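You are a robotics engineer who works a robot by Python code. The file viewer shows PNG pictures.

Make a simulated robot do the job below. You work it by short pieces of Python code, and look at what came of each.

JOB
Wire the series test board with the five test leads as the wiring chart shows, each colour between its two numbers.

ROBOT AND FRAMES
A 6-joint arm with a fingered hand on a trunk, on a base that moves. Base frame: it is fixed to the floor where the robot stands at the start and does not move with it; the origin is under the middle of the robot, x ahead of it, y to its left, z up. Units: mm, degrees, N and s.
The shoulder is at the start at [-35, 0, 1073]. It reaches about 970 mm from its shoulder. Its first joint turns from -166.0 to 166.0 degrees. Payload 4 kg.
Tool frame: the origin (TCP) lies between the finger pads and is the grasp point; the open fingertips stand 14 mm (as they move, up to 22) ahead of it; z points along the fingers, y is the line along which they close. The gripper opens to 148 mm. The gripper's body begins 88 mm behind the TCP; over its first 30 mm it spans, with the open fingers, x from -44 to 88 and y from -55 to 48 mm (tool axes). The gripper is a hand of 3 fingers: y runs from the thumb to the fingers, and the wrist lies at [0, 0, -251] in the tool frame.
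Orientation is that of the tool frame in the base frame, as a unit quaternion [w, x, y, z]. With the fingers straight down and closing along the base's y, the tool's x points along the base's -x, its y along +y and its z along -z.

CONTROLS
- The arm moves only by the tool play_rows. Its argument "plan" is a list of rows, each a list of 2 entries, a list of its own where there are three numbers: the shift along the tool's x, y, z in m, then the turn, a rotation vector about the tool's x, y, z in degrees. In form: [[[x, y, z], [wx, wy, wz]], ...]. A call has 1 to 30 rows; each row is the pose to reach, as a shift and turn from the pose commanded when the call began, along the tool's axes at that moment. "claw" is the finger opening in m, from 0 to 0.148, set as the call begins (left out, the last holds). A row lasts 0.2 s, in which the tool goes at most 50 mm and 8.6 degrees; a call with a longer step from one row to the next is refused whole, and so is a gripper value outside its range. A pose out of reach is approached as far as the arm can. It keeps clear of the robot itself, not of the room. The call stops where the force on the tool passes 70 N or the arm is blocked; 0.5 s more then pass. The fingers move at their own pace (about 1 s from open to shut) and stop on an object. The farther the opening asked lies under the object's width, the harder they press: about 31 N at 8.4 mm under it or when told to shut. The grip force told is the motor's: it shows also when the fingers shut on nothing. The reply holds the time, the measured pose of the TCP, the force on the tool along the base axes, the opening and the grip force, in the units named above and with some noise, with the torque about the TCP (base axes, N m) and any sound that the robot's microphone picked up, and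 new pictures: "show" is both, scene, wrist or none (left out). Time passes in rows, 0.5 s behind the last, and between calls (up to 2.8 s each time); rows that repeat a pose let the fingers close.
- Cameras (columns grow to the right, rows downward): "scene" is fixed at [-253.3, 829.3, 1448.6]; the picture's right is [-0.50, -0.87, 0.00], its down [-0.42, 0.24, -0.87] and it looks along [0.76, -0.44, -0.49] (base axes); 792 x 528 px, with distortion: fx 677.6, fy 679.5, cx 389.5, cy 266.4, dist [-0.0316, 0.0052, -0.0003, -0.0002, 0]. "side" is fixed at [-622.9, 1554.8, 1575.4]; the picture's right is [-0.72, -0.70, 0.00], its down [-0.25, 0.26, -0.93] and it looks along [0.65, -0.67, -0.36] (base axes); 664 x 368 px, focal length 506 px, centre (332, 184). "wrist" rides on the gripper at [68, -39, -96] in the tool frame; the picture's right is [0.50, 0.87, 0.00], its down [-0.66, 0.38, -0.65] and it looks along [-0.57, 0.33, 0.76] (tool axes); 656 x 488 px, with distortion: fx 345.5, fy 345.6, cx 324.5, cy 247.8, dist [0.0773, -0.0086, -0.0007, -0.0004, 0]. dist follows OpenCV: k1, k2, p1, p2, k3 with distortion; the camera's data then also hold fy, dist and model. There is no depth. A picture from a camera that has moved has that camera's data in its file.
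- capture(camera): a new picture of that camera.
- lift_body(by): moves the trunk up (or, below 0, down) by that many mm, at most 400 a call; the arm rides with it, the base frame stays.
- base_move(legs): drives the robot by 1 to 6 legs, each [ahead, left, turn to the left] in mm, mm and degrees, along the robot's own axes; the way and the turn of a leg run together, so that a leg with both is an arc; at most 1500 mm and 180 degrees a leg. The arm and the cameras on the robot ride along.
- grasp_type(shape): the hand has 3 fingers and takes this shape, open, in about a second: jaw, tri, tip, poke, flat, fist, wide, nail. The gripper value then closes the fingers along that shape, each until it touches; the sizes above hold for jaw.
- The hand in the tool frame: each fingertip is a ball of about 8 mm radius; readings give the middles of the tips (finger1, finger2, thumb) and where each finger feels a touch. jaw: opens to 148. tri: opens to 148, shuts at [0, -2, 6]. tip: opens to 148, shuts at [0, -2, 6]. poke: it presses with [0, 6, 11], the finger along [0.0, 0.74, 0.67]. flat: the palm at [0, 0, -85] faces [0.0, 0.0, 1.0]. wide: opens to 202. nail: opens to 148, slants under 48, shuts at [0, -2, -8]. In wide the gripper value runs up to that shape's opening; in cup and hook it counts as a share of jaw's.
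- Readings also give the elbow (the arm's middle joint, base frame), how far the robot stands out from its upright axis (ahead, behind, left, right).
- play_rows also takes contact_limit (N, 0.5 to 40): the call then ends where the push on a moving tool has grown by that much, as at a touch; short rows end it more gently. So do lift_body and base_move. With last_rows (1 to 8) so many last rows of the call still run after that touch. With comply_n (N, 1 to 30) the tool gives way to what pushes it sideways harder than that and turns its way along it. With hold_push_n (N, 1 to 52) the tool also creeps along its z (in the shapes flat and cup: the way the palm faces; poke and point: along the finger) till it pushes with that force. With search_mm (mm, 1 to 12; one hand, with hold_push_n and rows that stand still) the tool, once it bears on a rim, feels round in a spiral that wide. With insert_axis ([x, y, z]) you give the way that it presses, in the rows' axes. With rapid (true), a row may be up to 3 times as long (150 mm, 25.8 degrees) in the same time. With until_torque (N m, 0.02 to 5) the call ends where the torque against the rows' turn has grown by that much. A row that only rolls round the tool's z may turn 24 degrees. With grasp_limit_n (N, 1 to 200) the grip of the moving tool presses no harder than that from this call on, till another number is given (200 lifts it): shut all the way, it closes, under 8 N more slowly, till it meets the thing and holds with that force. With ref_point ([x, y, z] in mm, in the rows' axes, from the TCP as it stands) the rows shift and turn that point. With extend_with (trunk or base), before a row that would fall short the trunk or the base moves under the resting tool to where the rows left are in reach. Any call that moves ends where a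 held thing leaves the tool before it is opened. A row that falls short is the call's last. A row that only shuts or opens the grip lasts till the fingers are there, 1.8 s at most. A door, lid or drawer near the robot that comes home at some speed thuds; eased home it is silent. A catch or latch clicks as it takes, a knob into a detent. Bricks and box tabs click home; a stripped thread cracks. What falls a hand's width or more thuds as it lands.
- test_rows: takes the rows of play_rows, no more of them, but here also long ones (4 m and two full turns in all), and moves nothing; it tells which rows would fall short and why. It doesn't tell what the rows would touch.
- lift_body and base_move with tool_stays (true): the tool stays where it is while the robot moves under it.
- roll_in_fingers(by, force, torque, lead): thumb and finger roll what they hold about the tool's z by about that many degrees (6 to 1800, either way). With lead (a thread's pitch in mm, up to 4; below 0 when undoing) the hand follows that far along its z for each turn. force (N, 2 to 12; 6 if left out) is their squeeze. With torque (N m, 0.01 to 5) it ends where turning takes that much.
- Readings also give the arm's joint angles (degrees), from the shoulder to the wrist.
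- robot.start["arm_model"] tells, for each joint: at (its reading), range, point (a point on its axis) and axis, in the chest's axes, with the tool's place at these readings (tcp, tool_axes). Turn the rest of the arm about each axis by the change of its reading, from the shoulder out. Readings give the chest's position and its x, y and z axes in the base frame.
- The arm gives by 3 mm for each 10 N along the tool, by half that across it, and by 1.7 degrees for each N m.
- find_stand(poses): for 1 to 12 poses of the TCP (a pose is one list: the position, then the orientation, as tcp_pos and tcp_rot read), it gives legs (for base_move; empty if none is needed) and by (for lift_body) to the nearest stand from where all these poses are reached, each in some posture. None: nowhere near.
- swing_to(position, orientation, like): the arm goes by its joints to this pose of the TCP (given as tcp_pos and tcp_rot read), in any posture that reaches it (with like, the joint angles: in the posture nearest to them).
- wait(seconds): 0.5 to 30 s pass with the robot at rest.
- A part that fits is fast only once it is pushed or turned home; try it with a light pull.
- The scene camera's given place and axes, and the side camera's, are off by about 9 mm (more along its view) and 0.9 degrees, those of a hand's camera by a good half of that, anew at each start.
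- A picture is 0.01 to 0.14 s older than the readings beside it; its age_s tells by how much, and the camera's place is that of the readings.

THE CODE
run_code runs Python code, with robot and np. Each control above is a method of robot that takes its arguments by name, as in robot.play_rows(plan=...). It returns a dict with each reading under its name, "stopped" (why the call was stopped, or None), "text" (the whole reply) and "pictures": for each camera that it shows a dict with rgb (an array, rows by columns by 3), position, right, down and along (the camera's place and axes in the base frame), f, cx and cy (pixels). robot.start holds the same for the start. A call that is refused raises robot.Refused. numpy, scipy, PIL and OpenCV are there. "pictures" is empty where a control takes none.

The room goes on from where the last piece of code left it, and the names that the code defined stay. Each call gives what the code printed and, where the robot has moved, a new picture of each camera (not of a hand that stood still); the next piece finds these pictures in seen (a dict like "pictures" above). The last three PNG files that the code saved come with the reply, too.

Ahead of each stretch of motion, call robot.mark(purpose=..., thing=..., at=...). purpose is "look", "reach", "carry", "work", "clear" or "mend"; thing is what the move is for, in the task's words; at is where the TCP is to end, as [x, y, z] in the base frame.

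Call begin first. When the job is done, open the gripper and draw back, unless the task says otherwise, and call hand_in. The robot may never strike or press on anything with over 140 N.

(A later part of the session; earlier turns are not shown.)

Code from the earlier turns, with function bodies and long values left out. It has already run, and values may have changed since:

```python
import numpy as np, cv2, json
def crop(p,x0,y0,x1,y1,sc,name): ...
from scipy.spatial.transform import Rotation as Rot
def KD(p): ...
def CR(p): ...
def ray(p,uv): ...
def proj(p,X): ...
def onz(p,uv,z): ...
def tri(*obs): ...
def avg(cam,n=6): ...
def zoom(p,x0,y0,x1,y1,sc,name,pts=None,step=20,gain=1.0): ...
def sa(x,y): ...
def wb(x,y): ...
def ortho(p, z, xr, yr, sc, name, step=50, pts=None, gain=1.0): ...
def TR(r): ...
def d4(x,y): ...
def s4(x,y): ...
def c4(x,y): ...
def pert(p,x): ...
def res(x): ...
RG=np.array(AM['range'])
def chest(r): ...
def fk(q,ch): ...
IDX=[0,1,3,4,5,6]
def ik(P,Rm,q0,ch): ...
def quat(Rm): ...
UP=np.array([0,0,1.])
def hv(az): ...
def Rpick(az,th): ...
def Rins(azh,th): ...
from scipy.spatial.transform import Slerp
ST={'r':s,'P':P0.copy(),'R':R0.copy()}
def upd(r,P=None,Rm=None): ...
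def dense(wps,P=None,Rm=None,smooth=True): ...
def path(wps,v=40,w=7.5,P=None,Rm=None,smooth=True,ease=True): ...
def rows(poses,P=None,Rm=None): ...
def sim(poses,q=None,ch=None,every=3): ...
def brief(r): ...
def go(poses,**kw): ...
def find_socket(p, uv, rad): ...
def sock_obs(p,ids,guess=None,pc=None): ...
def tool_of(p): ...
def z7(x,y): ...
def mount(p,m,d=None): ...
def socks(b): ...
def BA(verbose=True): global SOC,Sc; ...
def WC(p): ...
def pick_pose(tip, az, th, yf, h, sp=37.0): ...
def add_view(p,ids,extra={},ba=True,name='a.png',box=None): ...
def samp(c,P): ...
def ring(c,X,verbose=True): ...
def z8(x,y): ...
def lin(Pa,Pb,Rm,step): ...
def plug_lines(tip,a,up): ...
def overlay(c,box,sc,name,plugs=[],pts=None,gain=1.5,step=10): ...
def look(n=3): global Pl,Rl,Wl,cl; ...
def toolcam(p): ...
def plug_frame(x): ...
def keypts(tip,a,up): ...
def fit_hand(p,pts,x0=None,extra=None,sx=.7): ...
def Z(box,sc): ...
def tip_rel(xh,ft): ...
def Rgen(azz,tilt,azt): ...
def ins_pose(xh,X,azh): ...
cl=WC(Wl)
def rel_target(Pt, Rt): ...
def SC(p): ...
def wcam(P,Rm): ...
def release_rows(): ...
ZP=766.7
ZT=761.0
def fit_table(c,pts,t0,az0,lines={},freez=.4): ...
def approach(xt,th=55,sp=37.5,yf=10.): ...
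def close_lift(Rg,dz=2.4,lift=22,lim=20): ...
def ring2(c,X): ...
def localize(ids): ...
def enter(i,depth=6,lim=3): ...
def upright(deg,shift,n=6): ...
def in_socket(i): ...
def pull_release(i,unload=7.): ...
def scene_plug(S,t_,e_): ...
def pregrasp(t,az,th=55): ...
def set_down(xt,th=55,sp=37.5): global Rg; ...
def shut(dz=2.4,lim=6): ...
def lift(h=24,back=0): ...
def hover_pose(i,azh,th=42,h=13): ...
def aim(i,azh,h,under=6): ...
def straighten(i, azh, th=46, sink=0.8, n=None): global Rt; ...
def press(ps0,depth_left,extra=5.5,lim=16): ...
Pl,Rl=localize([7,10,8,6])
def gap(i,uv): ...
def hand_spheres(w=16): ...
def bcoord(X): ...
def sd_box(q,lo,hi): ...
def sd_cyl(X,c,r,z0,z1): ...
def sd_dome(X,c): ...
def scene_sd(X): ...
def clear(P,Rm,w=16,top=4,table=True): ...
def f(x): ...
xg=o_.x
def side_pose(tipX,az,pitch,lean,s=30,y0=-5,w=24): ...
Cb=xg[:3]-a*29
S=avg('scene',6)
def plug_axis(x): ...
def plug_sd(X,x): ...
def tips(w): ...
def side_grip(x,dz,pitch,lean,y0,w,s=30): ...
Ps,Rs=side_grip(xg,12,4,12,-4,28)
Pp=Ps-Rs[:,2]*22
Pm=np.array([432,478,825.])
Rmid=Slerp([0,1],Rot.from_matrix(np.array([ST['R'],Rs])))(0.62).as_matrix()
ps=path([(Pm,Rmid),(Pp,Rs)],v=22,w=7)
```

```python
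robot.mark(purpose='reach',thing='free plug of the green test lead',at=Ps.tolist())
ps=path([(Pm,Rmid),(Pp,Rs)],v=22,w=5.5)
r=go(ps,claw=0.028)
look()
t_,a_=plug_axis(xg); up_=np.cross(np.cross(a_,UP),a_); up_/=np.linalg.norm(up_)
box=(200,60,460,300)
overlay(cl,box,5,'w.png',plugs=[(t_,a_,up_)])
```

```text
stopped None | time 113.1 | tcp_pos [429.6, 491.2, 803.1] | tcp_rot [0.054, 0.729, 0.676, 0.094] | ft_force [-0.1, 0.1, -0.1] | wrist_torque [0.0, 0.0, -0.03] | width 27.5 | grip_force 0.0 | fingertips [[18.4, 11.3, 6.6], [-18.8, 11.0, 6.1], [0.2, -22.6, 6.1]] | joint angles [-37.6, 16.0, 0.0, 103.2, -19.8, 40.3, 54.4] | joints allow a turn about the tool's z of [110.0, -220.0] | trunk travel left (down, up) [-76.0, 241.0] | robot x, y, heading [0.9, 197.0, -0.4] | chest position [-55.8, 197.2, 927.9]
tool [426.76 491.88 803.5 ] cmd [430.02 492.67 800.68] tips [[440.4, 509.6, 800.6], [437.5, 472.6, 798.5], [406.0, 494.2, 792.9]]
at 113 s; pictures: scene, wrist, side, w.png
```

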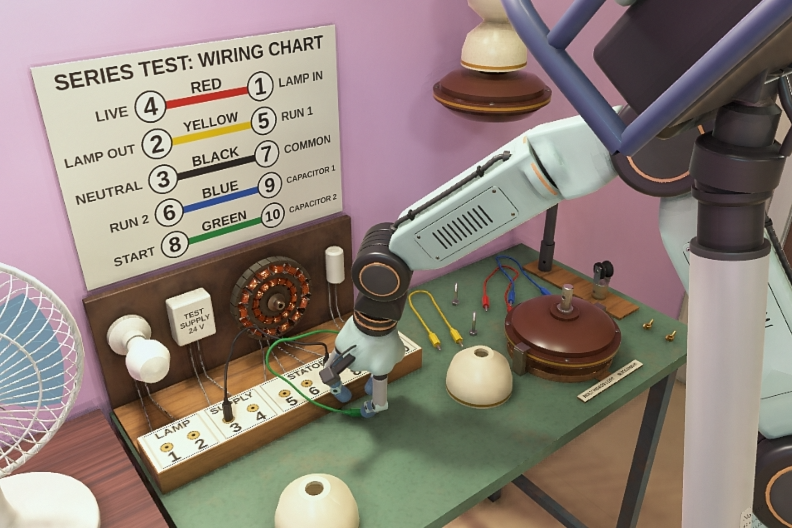

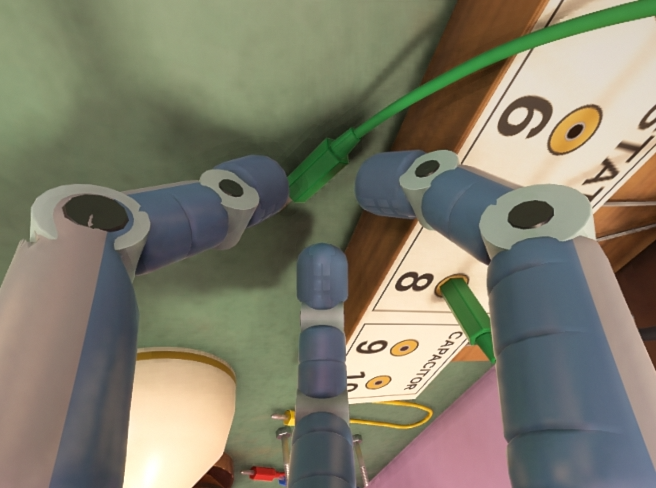

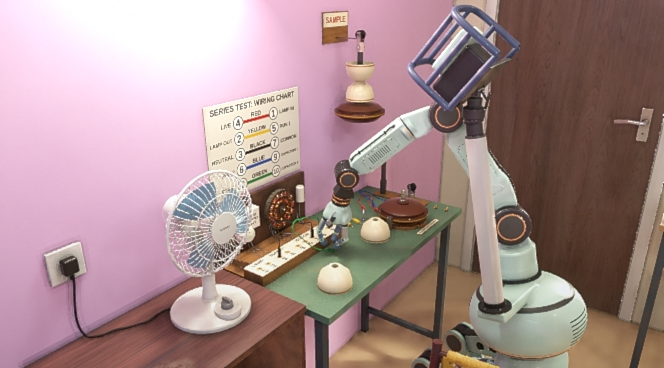

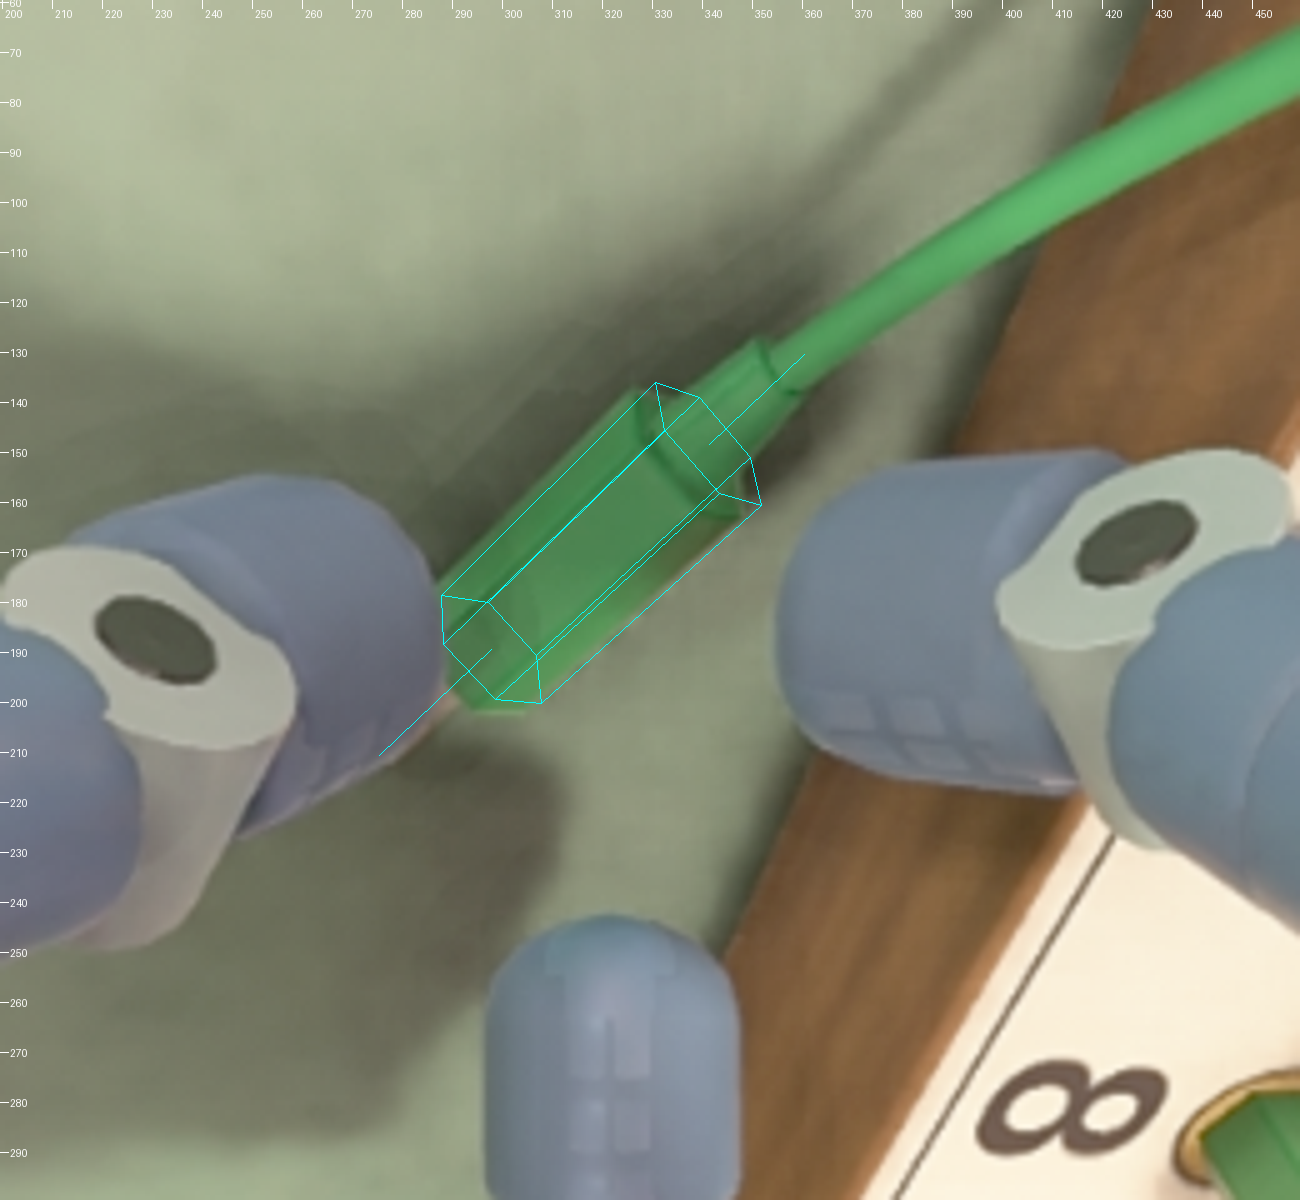

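```python
P2,R2=localize([6,9,10]); print(P2,Pl)
c2=wcam(P2,R2)
overlay(c2,box,5,'w.png',plugs=[(t_,a_,up_)])
```

```text
6 d [ 0.64 -1.  ] r 8.59 n 72; 9 d [ 0.7  -2.19] r 8.61 n 62; 10 d [ 0.67 -2.56] r 8.69 n 60; 
shift [ 0.44  0.76 -0.65  0.02  0.06  0.09  8.54] sd [0.31 0.27 0.34]
[427.21 492.75 802.78] [426.76 491.88 803.5 ]
at 113 s; pictures: w.png
```

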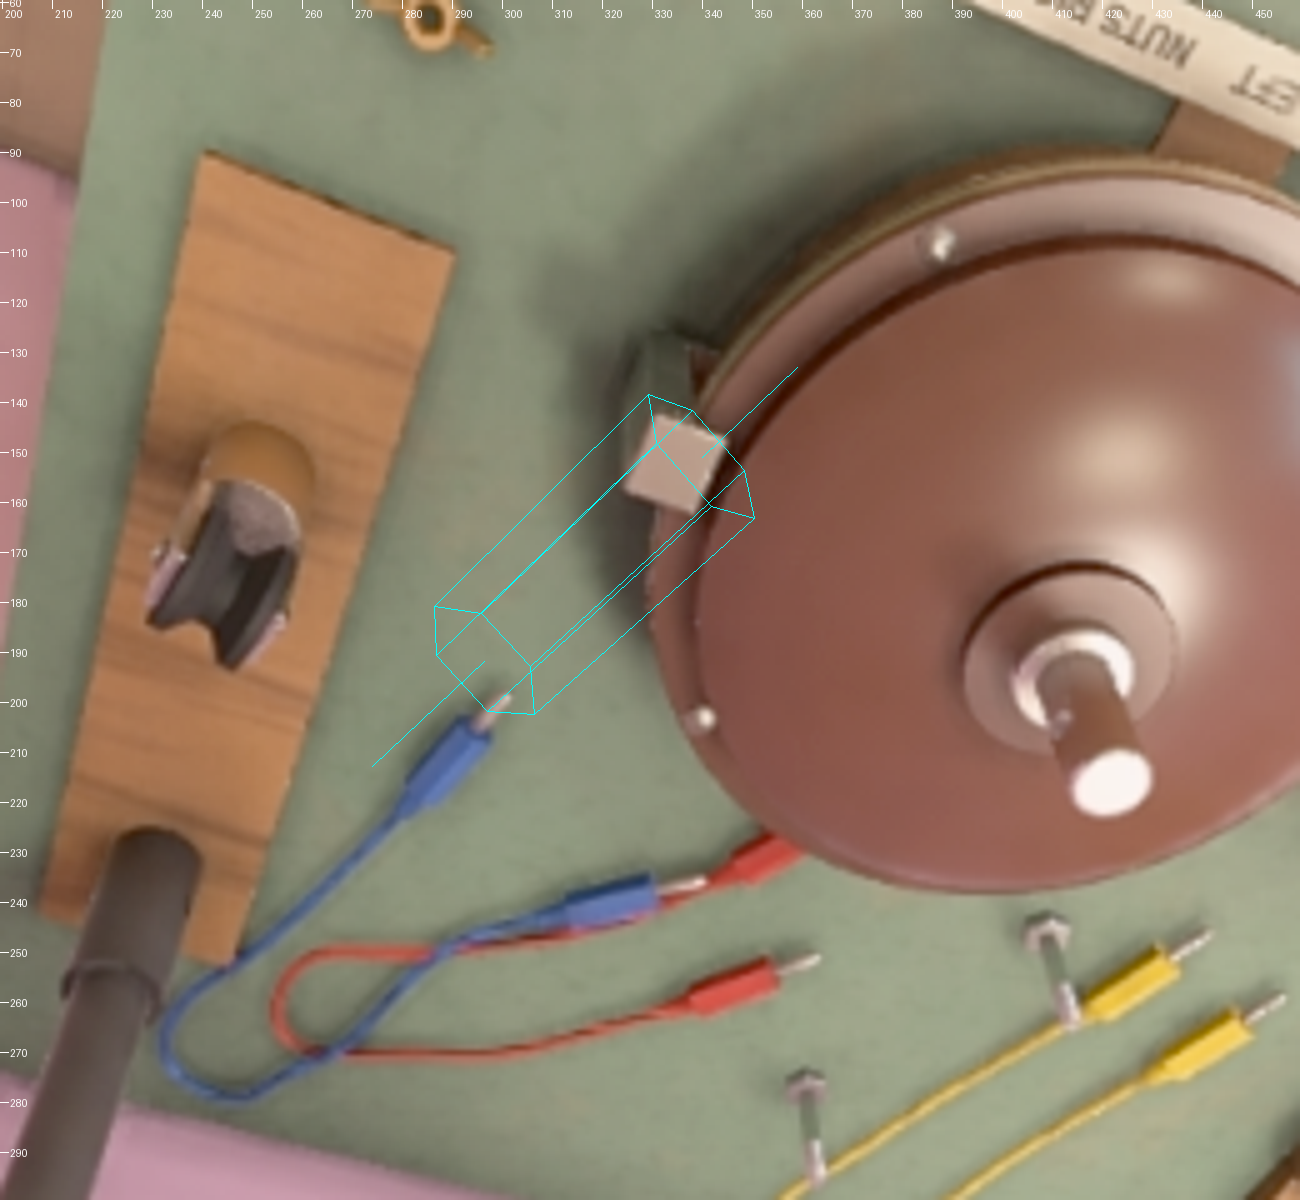

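```python
Pl,Rl=P2,R2
Pg,Rg=rel_target(Ps+[-.6,-.5,0],Rs); print(Pg,ST['P'])
P0=ST['P'].copy()
ps=[(P0+(Pg-P0)*np.array([f1,f1,f2]),Rg) for f1,f2 in((.2,.1),(.5,.28),(.8,.48),(.95,.65))]
ps+=lin(ps[-1][0],Pg-UP*1.5,Rg,1.6)
r=go(ps,contact_limit=4)
look()
zoom(Wl,200,60,460,300,4,'w.png',gain=1.4)
```

```text
[436.89 493.27 777.12] [430.02 492.67 800.68]
stopped stopped in row 9: the force on the tool changed by as much as was asked; the commanded pose now lies on the row's line, as far along as the tool got | time 115.5 | tcp_pos [435.0, 492.3, 781.7] | tcp_rot [0.053, 0.729, 0.675, 0.099] | ft_force [-3.6, -0.4, 0.6] | wrist_torque [0.02, -0.13, 0.13] | width 27.6 | grip_force 0.1 | fingertips [[18.4, 10.6, 6.7], [-18.8, 11.0, 6.1], [0.2, -22.6, 6.1]] | touch [[36.4, 26.9, -10.2], None, None] | joint angles [-36.9, 18.3, 0.0, 103.5, -20.6, 37.3, 55.0] | joints allow a turn about the tool's z of [110.0, -220.0] | trunk travel left (down, up) [-76.0, 241.0] | robot x, y, heading [0.8, 197.0, -0.4] | chest position [-56.2, 198.2, 928.6] | stopped in row 9 the force on the tool changed by as much as was asked; the commanded pose now lies on the row's line, as far along as the tool got
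tool [432.99 492.44 783.37] cmd [435.  492.3 781.7] tips [[446.0, 510.3, 780.4], [443.7, 473.2, 778.4], [412.3, 494.8, 772.7]]
at 116 s; pictures: scene, wrist, side, w.png
```

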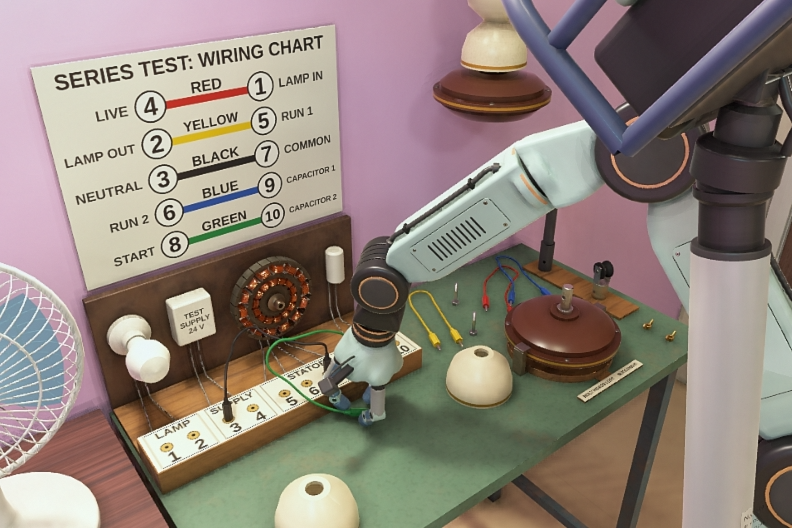

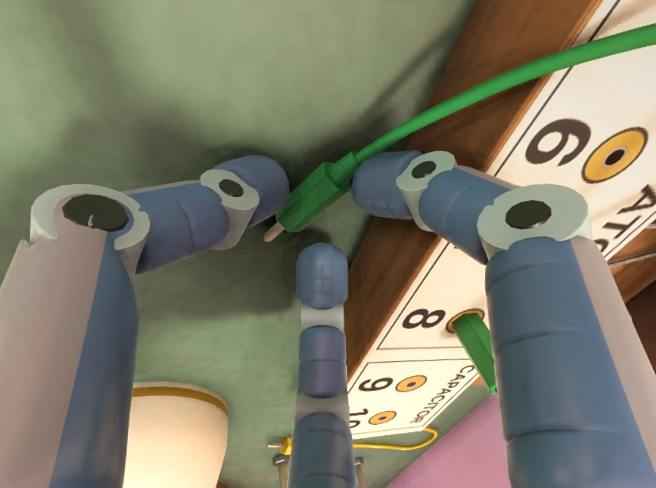

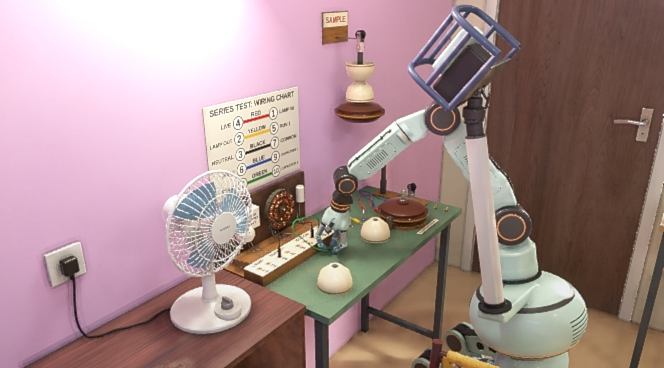

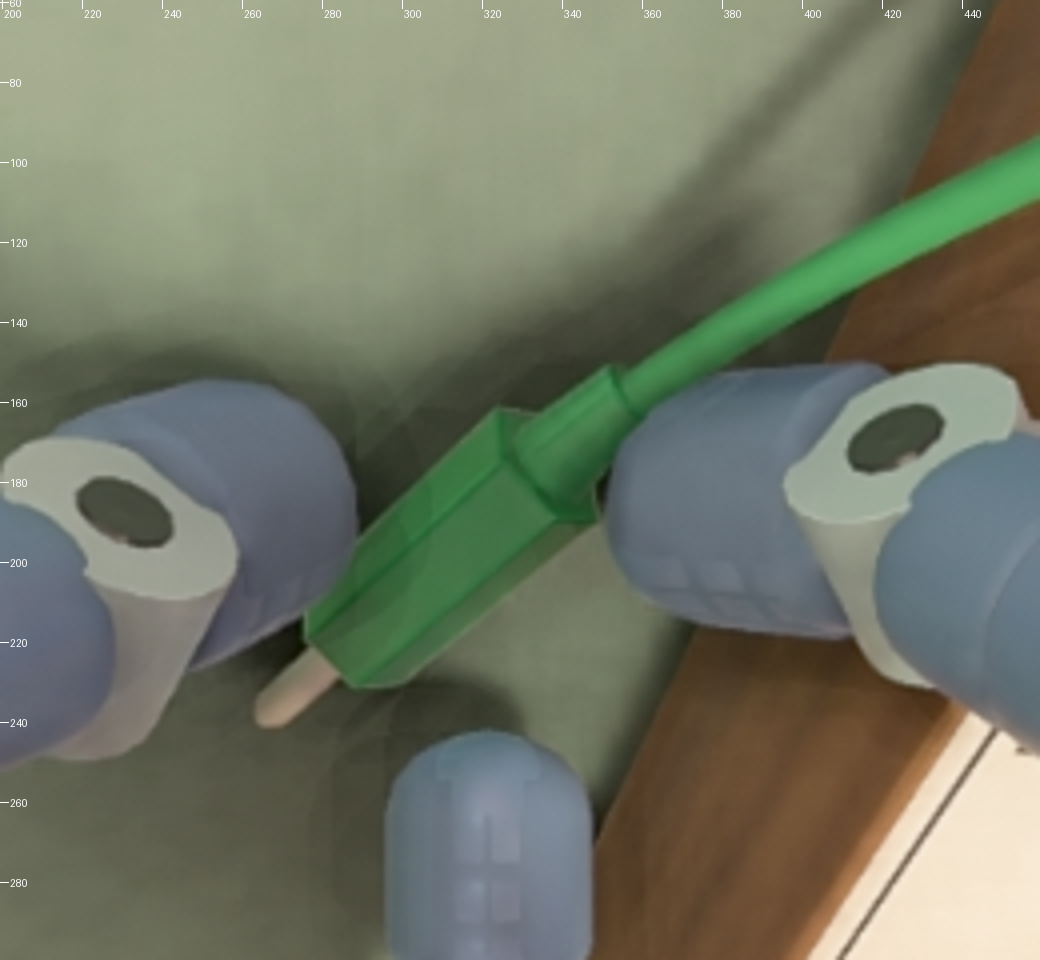

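```python
P0=ST['P'].copy(); Pc=P0+np.array([-3,0,-3.6])
r=go([(P0+[-1.5,0,-1.2],Rg),(P0+[-2.6,0,-2.6],Rg)]+[(Pc,Rg)]*4,claw=0.0,grasp_limit_n=6)
look()
zoom(Wl,200,60,460,300,4,'w.png',gain=1.4)
```

```text
stopped None | time 117.2 | tcp_pos [435.7, 492.1, 779.1] | tcp_rot [0.053, 0.731, 0.673, 0.098] | ft_force [0.7, -0.3, 1.0] | mean force [0.41, -0.19, 1.7] | wrist_torque [-0.01, 0.0, 0.02] | width 8.7 | grip_force 3.8 | fingertips [[11.1, 6.9, 6.3], [-4.5, 6.4, 4.5], [0.0, -13.4, 6.1]] | touch [[12.0, 2.0, 14.1], [-5.7, -0.4, 9.6], [-0.2, -8.7, 8.5]] | joint angles [-37.0, 18.4, 0.0, 103.9, -21.1, 36.9, 56.0] | joints allow a turn about the tool's z of [110.0, -230.0] | trunk travel left (down, up) [-76.0, 241.0] | robot x, y, heading [0.9, 197.0, -0.4] | chest position [-55.9, 198.3, 928.6]
tool [432.64 491.45 779.2 ] cmd [432.  492.3 778.1] tips [[441.6, 502.2, 775.3], [439.5, 486.7, 775.8], [420.9, 493.0, 770.4]]
at 117 s; pictures: scene, wrist, side, w.png
```

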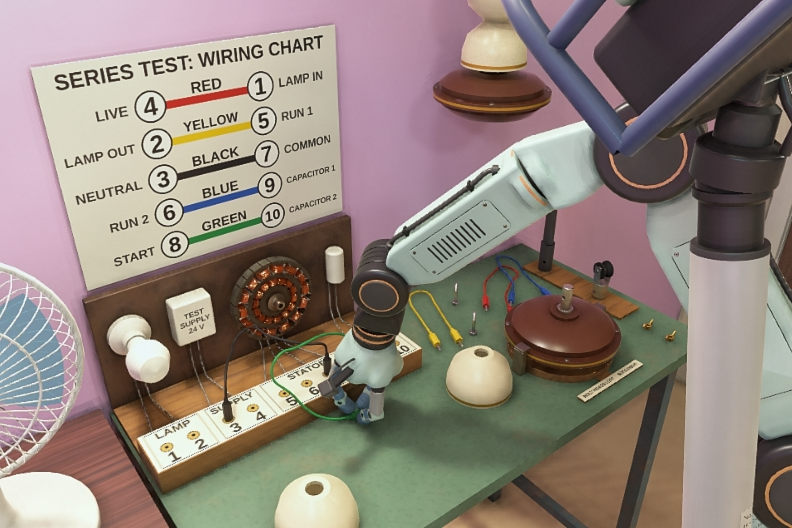

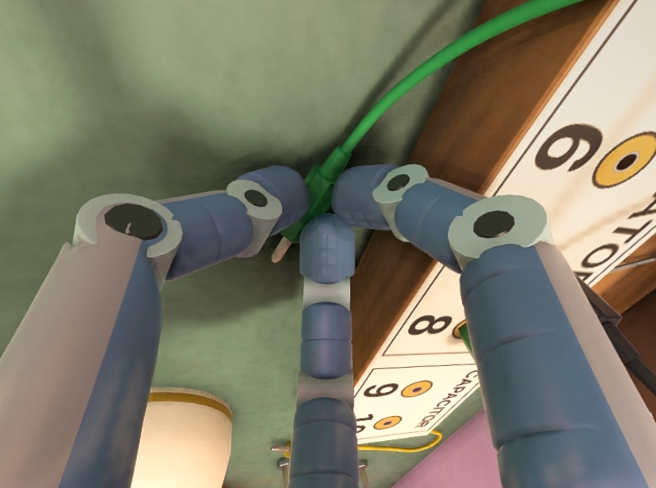

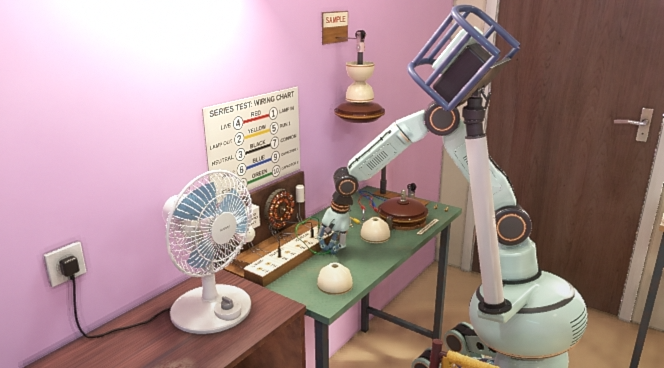

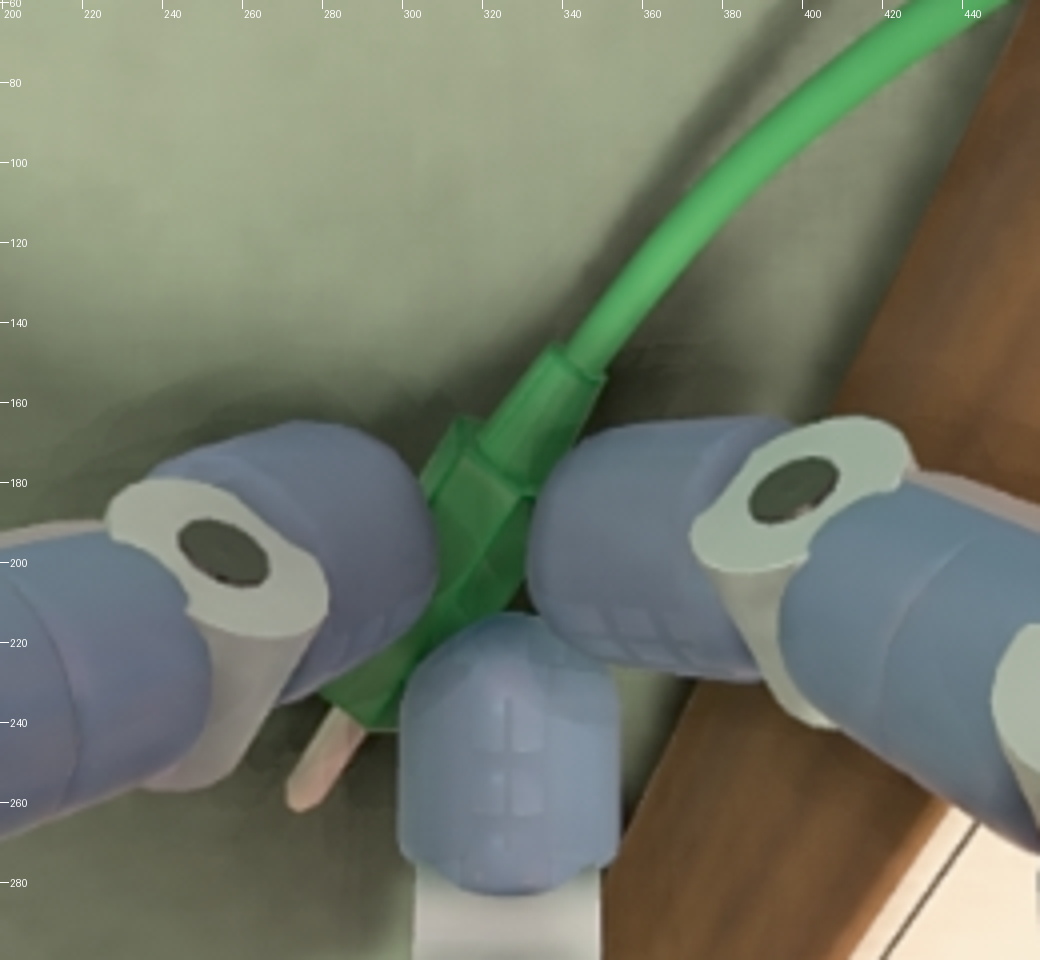

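```python
P0=ST['P'].copy(); P1=P0+np.array([-68,-28,0.])
R1=Rot.from_rotvec([0,0,np.radians(-8)]).as_matrix()@Rot.from_rotvec(np.radians(-6)*hv(-94)).as_matrix()@Rg
print(np.degrees(np.arccos(-R1[2,2])),np.degrees(np.arccos(-Rg[2,2])))
robot.mark(purpose='carry',thing='free plug of the green test lead, out from the board face for a new grip',at=P1.tolist())
ps=path([(P0+[-6,-2,2],Rg),(P1+[8,3,2.5],R1),(P1+[0,0,.5],R1)],v=14,w=4)
r=go(ps)
look()
zoom(Wl,200,60,460,300,4,'w.png',gain=1.4)
S=avg('scene',4); zoom(S,250,310,450,460,6,'s_z.png',step=10)
```

```text
7.375737944237574 12.855688461973703
stopped None | time 119.0 | tcp_pos [364.5, 464.4, 779.5] | tcp_rot [0.02, 0.783, 0.619, 0.06] | ft_force [0.1, -0.1, 0.4] | wrist_torque [0.0, 0.01, -0.01] | width 8.6 | grip_force 4.0 | fingertips [[10.9, 6.4, 4.9], [-4.9, 5.8, 4.1], [0.0, -13.4, 6.1]] | touch [[10.8, 2.1, 13.3], [-5.2, 0.0, 11.1], [-0.1, -8.4, 9.3]] | joint angles [-37.9, 12.1, 0.0, 114.0, -16.6, 37.7, 62.6] | joints allow a turn about the tool's z of [110.0, -230.0] | trunk travel left (down, up) [-76.0, 241.0] | robot x, y, heading [0.9, 197.0, -0.4] | chest position [-55.9, 198.3, 928.6]
tool [364.62 464.3  779.19] cmd [364.  464.3 778.6] tips [[373.9, 473.6, 775.8], [369.6, 458.4, 775.4], [352.4, 467.7, 771.7]]
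at 119 s; pictures: scene, wrist, side, w.png, s_z.png
```

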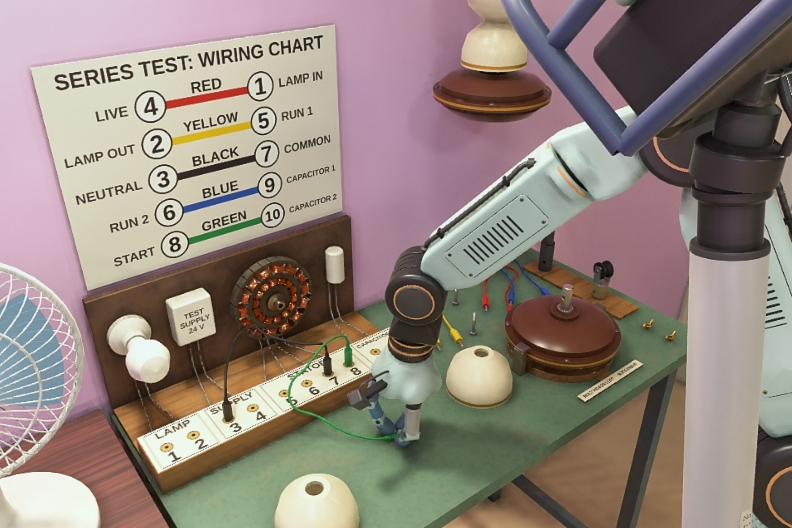

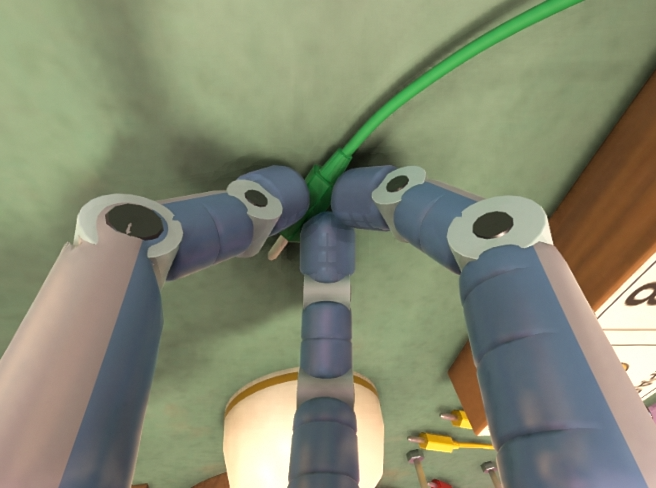

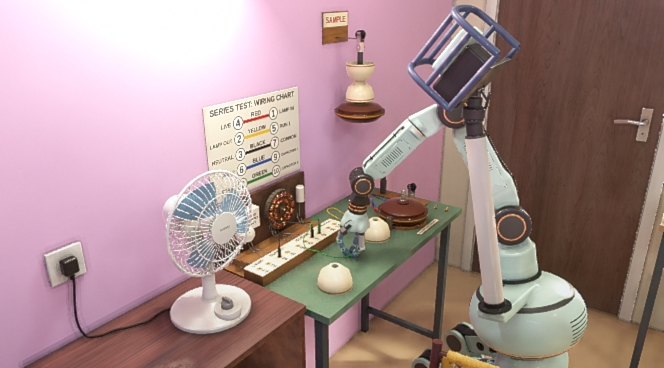

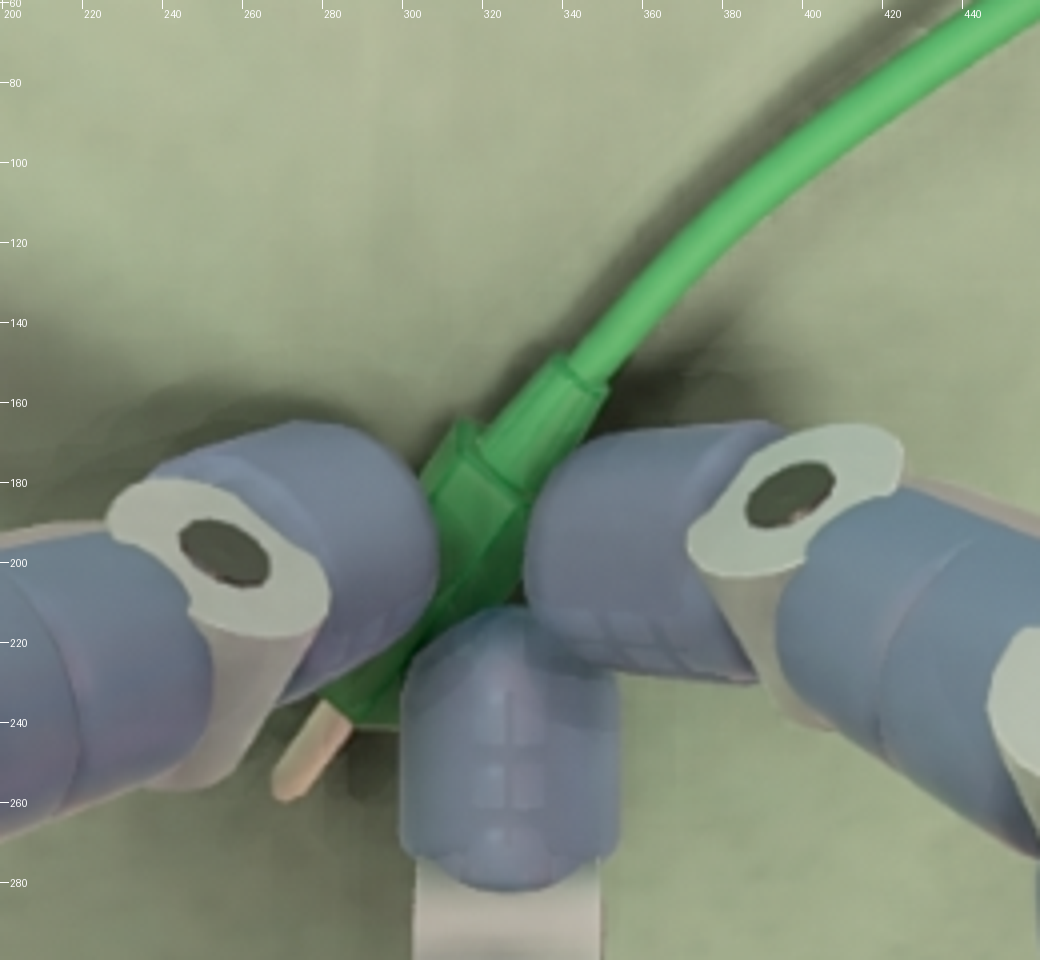

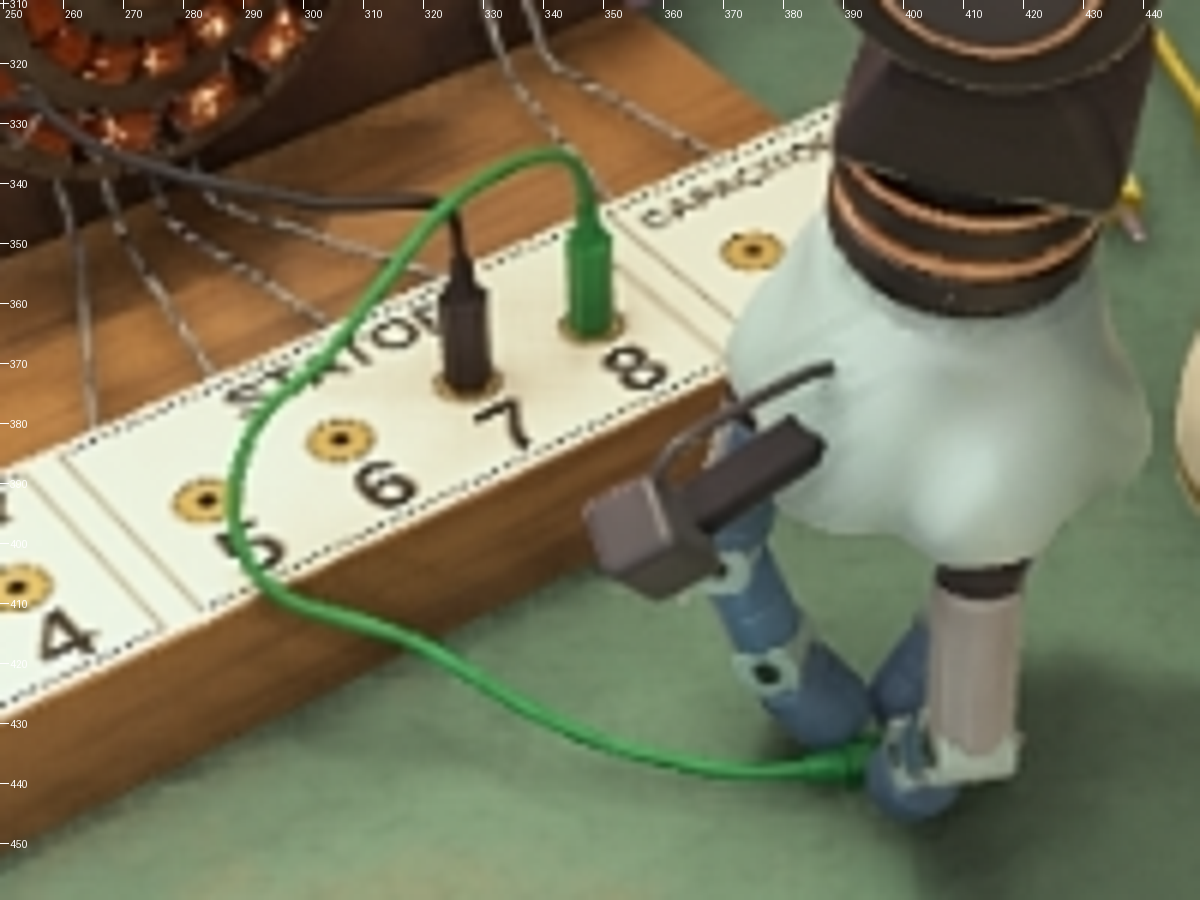

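```python
az=-103; t=np.array([364,465,ZP])+hv(az)*33
Pp,Rg=pregrasp(t,az,55); Pp=Pp+UP*4
P0=ST['P'].copy(); R0=ST['R']
sl=Slerp([0,1],Rot.from_matrix(np.array([R0,Rg])))
ps=[(P0,R0),(P0+UP*2,R0),(P0+UP*7,R0)]
ps+=path([(P0+[0,2,30],sl(.15).as_matrix()),(Pp+[0,-8,8],sl(.65).as_matrix()),(Pp,Rg)],v=16,w=7.5,P=ps[-1][0],Rm=R0)
for p_,r_ in ps[::3]: print(p_.round(),clear(p_,r_,w=24,top=2),round(min((p_+r_@c_)[2]-rad for c_,rad,nm in hand_spheres(24))-ZT,1))
o=sim(ps); print(len(ps))
```

```text
[364. 464. 779.] [(62.0, 'dome1', 'f2'), (64.0, 'plate', 'f1')] 1.0
[364. 465. 789.] [(65.9, 'dome1', 'f2'), (67.2, 'plate', 'f1')] 11.9
[365. 469. 810.] [(72.7, 'plate', 'f1'), (86.9, 'dome1', 'f2')] 31.9
[368. 479. 814.] [(64.5, 'plate', 'f2'), (77.6, 'plug8', 'f2')] 33.3
[371. 488. 818.] [(50.6, 'plate', 'f2'), (60.7, 'plug7', 'f2')] 35.7
[372. 494. 817.] [(35.1, 'plate', 'f2'), (51.6, 'plug7', 'f2')] 33.6
[372. 498. 812.] [(25.3, 'plate', 'f2'), (40.8, 'lamp', 'wrist')] 31.0
0 [364. 464. 779.] [-38.  12. 115. -17.  37.  63.] dq1 el [ 142.  268. 1251.] wr [ 334.  453. 1027.] 
3 [364. 465. 789.] [-38.  12. 113. -15.  41.  59.] dq3 el [ 141.  267. 1252.] wr [ 340.  456. 1038.] 
6 [365. 469. 810.] [-39.  17. 100. -11.  60.  41.] dq6 el [ 162.  288. 1235.] wr [ 382.  491. 1059.] 
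9 [368. 479. 814.] [-41.  26.  86. -12.  78.  25.] dq6 el [ 193.  327. 1199.] wr [ 420.  544. 1051.] 
12 [371. 488. 818.] [-43.  36.  72. -16.  94.  10.] dq5 el [ 214.  369. 1156.] wr [ 440.  602. 1031.] 
15 [372. 494. 817.] [-46.  44.  62. -23. 107.  -5.] dq5 el [ 223.  407. 1111.] wr [439. 654. 997.] 
18 [372. 498. 812.] [-49.  51.  57. -31. 114. -21.] dq4 el [ 220.  436. 1077.] wr [421. 694. 960.] 
19 [372. 499. 812.] [-50.  51.  56. -32. 115. -23.] dq2 el [ 219.  439. 1074.] wr [418. 699. 956.] BAD
20
at 119 s; pictures: none, as the robot has not moved
```

```python
print(RG)
q0=o[-2][0]; ch=chest(ST['r'])
for az in(-90,-100,-110,-120):
    for th in(45,50,55):
        t=np.array([364,465,ZP])+hv(az)*33
        Pp_,Rg_=pregrasp(t,az,th); Pg_,_=pick_pose(t,az,th,8,8,sp=37.5)
        q1,e1=ik(Pp_,Rg_,q0,ch); q2,e2=ik(Pg_,Rg_,q1,ch)
        print(az,th,q1[IDX].round(),round(e1,1),q2[IDX].round(),round(e2,1))
print(robot.test_rows(plan=rows(ps))['text'][:400])
```

```text
[[-164.  164.]
 [ -84.  118.]
 [   0.    0.]
 [   2.  147.]
 [-164.  164.]
 [-115.  115.]
 [-172.  172.]]
-90 45 [-52.  39.  75. -34.  98. -27.] 0.0 [-50.  39.  82. -35.  91. -25.] 0.0
-90 50 [-53.  43.  71. -36. 102. -27.] 0.0 [-51.  42.  79. -37.  96. -24.] 0.0
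-90 55 [-54.  47.  68. -38. 107. -27.] 0.0 [-52.  46.  75. -39. 101. -24.] 0.0
-100 45 [-50.  42.  69. -30. 102. -23.] 0.0 [-48.  41.  76. -30.  96. -21.] 0.0
-100 50 [-50.  46.  64. -31. 108. -23.] 0.0 [-48.  45.  72. -32. 101. -21.] 0.0
-100 55 [-51.  51.  59. -33. 113. -24.] 0.0 [-49.  48.  69. -33. 106. -21.] 0.0
-110 45 [-47.  45.  63. -25. 107. -18.] 0.0 [-45.  43.  71. -25. 100. -16.] 0.0
-110 50 [-47.  49.  57. -26. 113. -19.] 0.0 [-46.  47.  67. -26. 105. -17.] 0.0
-110 55 [-47.  54.  51. -28. 119. -20.] 0.0 [-46.  51.  62. -28. 111. -17.] 0.0
-120 45 [-44.  47.  57. -20. 110. -13.] 0.0 [-43.  45.  67. -20. 103. -11.] 0.0
-120 50 [-44.  52.  51. -21. 117. -14.] 0.0 [-43.  49.  62. -21. 109. -12.] 0.0
-120 55 [-44.  57.  43. -23. 124. -15.] 0.0 [-43.  53.  57. -22. 115. -12.] 0.0
every row is in reach
fingertips at the last pose, as now bent (base frame): [[363.0, 501.0, 804.0], [378.0, 497.0, 806.0], [370.0, 486.0, 821.0]]
at 119 s; pictures: scene, wrist, side
```

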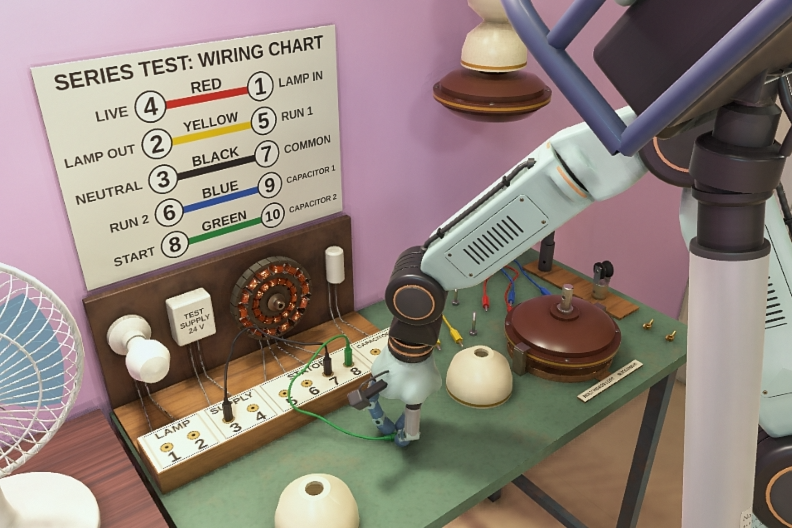

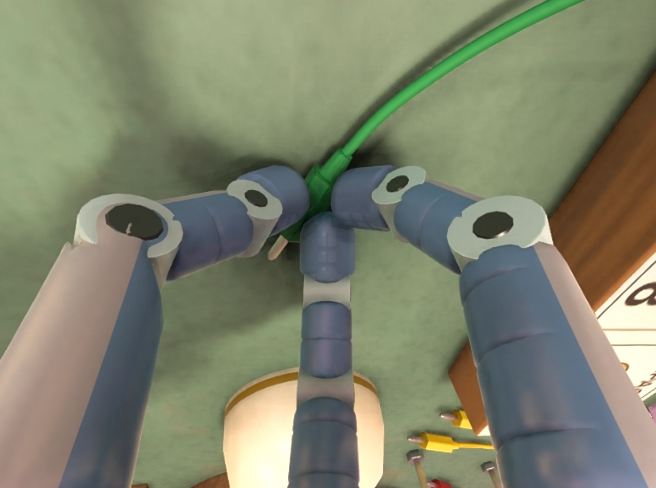

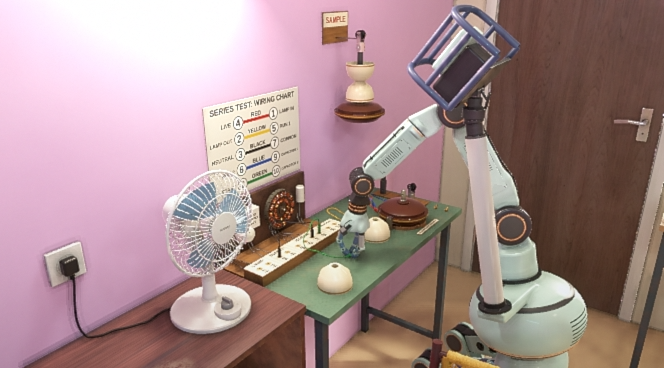

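```python
az=-100; t=np.array([364,465,ZP])+hv(az)*33
Pp,Rg=pregrasp(t,az,48); Pp=Pp+UP*0
P0=ST['P'].copy(); R0=ST['R']
sl=Slerp([0,1],Rot.from_matrix(np.array([R0,Rg])))
ps0=[(P0,R0),(P0+UP*1.5,R0),(P0+UP*7,R0)]
ps=ps0+path([(P0+[0,2,28],sl(.15).as_matrix()),(Pp+[0,-8,6],sl(.65).as_matrix()),(Pp,Rg)],v=16,w=7.5,P=ps0[-1][0],Rm=R0)
robot.mark(purpose='reach',thing='free plug of the green test lead',at=pick_pose(t,az,55,8,8,37.5)[0].tolist())
r=go(ps,claw=0.024)
look()
box=(200,60,460,300)
overlay(cl,box,5,'w.png',plugs=[(t,hv(az),UP)])
S=avg('scene',4); zoom(S,330,380,450,480,8,'s_z.png',step=10)
```

```text
stopped None | time 124.0 | tcp_pos [370.9, 494.7, 811.7] | tcp_rot [-0.038, 0.081, 0.909, -0.407] | ft_force [0.6, 0.3, 0.3] | wrist_torque [-0.03, 0.02, -0.01] | width 23.3 | grip_force 0.0 | fingertips [[17.3, 10.0, 5.2], [-17.6, 10.2, 6.2], [0.4, -19.5, 5.9]] | joint angles [-49.8, 45.2, 0.0, 65.0, -30.7, 106.1, -23.2] | joints allow a turn about the tool's z of [190.0, -140.0] | trunk travel left (down, up) [-76.0, 241.0] | robot x, y, heading [0.9, 197.0, -0.4] | chest position [-55.8, 198.3, 928.6]
tool [370.6  494.79 811.35] cmd [369.29 495.01 811.35] tips [[354.0, 500.6, 800.5], [388.3, 493.8, 799.6], [367.1, 477.7, 822.0]]
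at 124 s; pictures: scene, wrist, side, w.png, s_z.png
```

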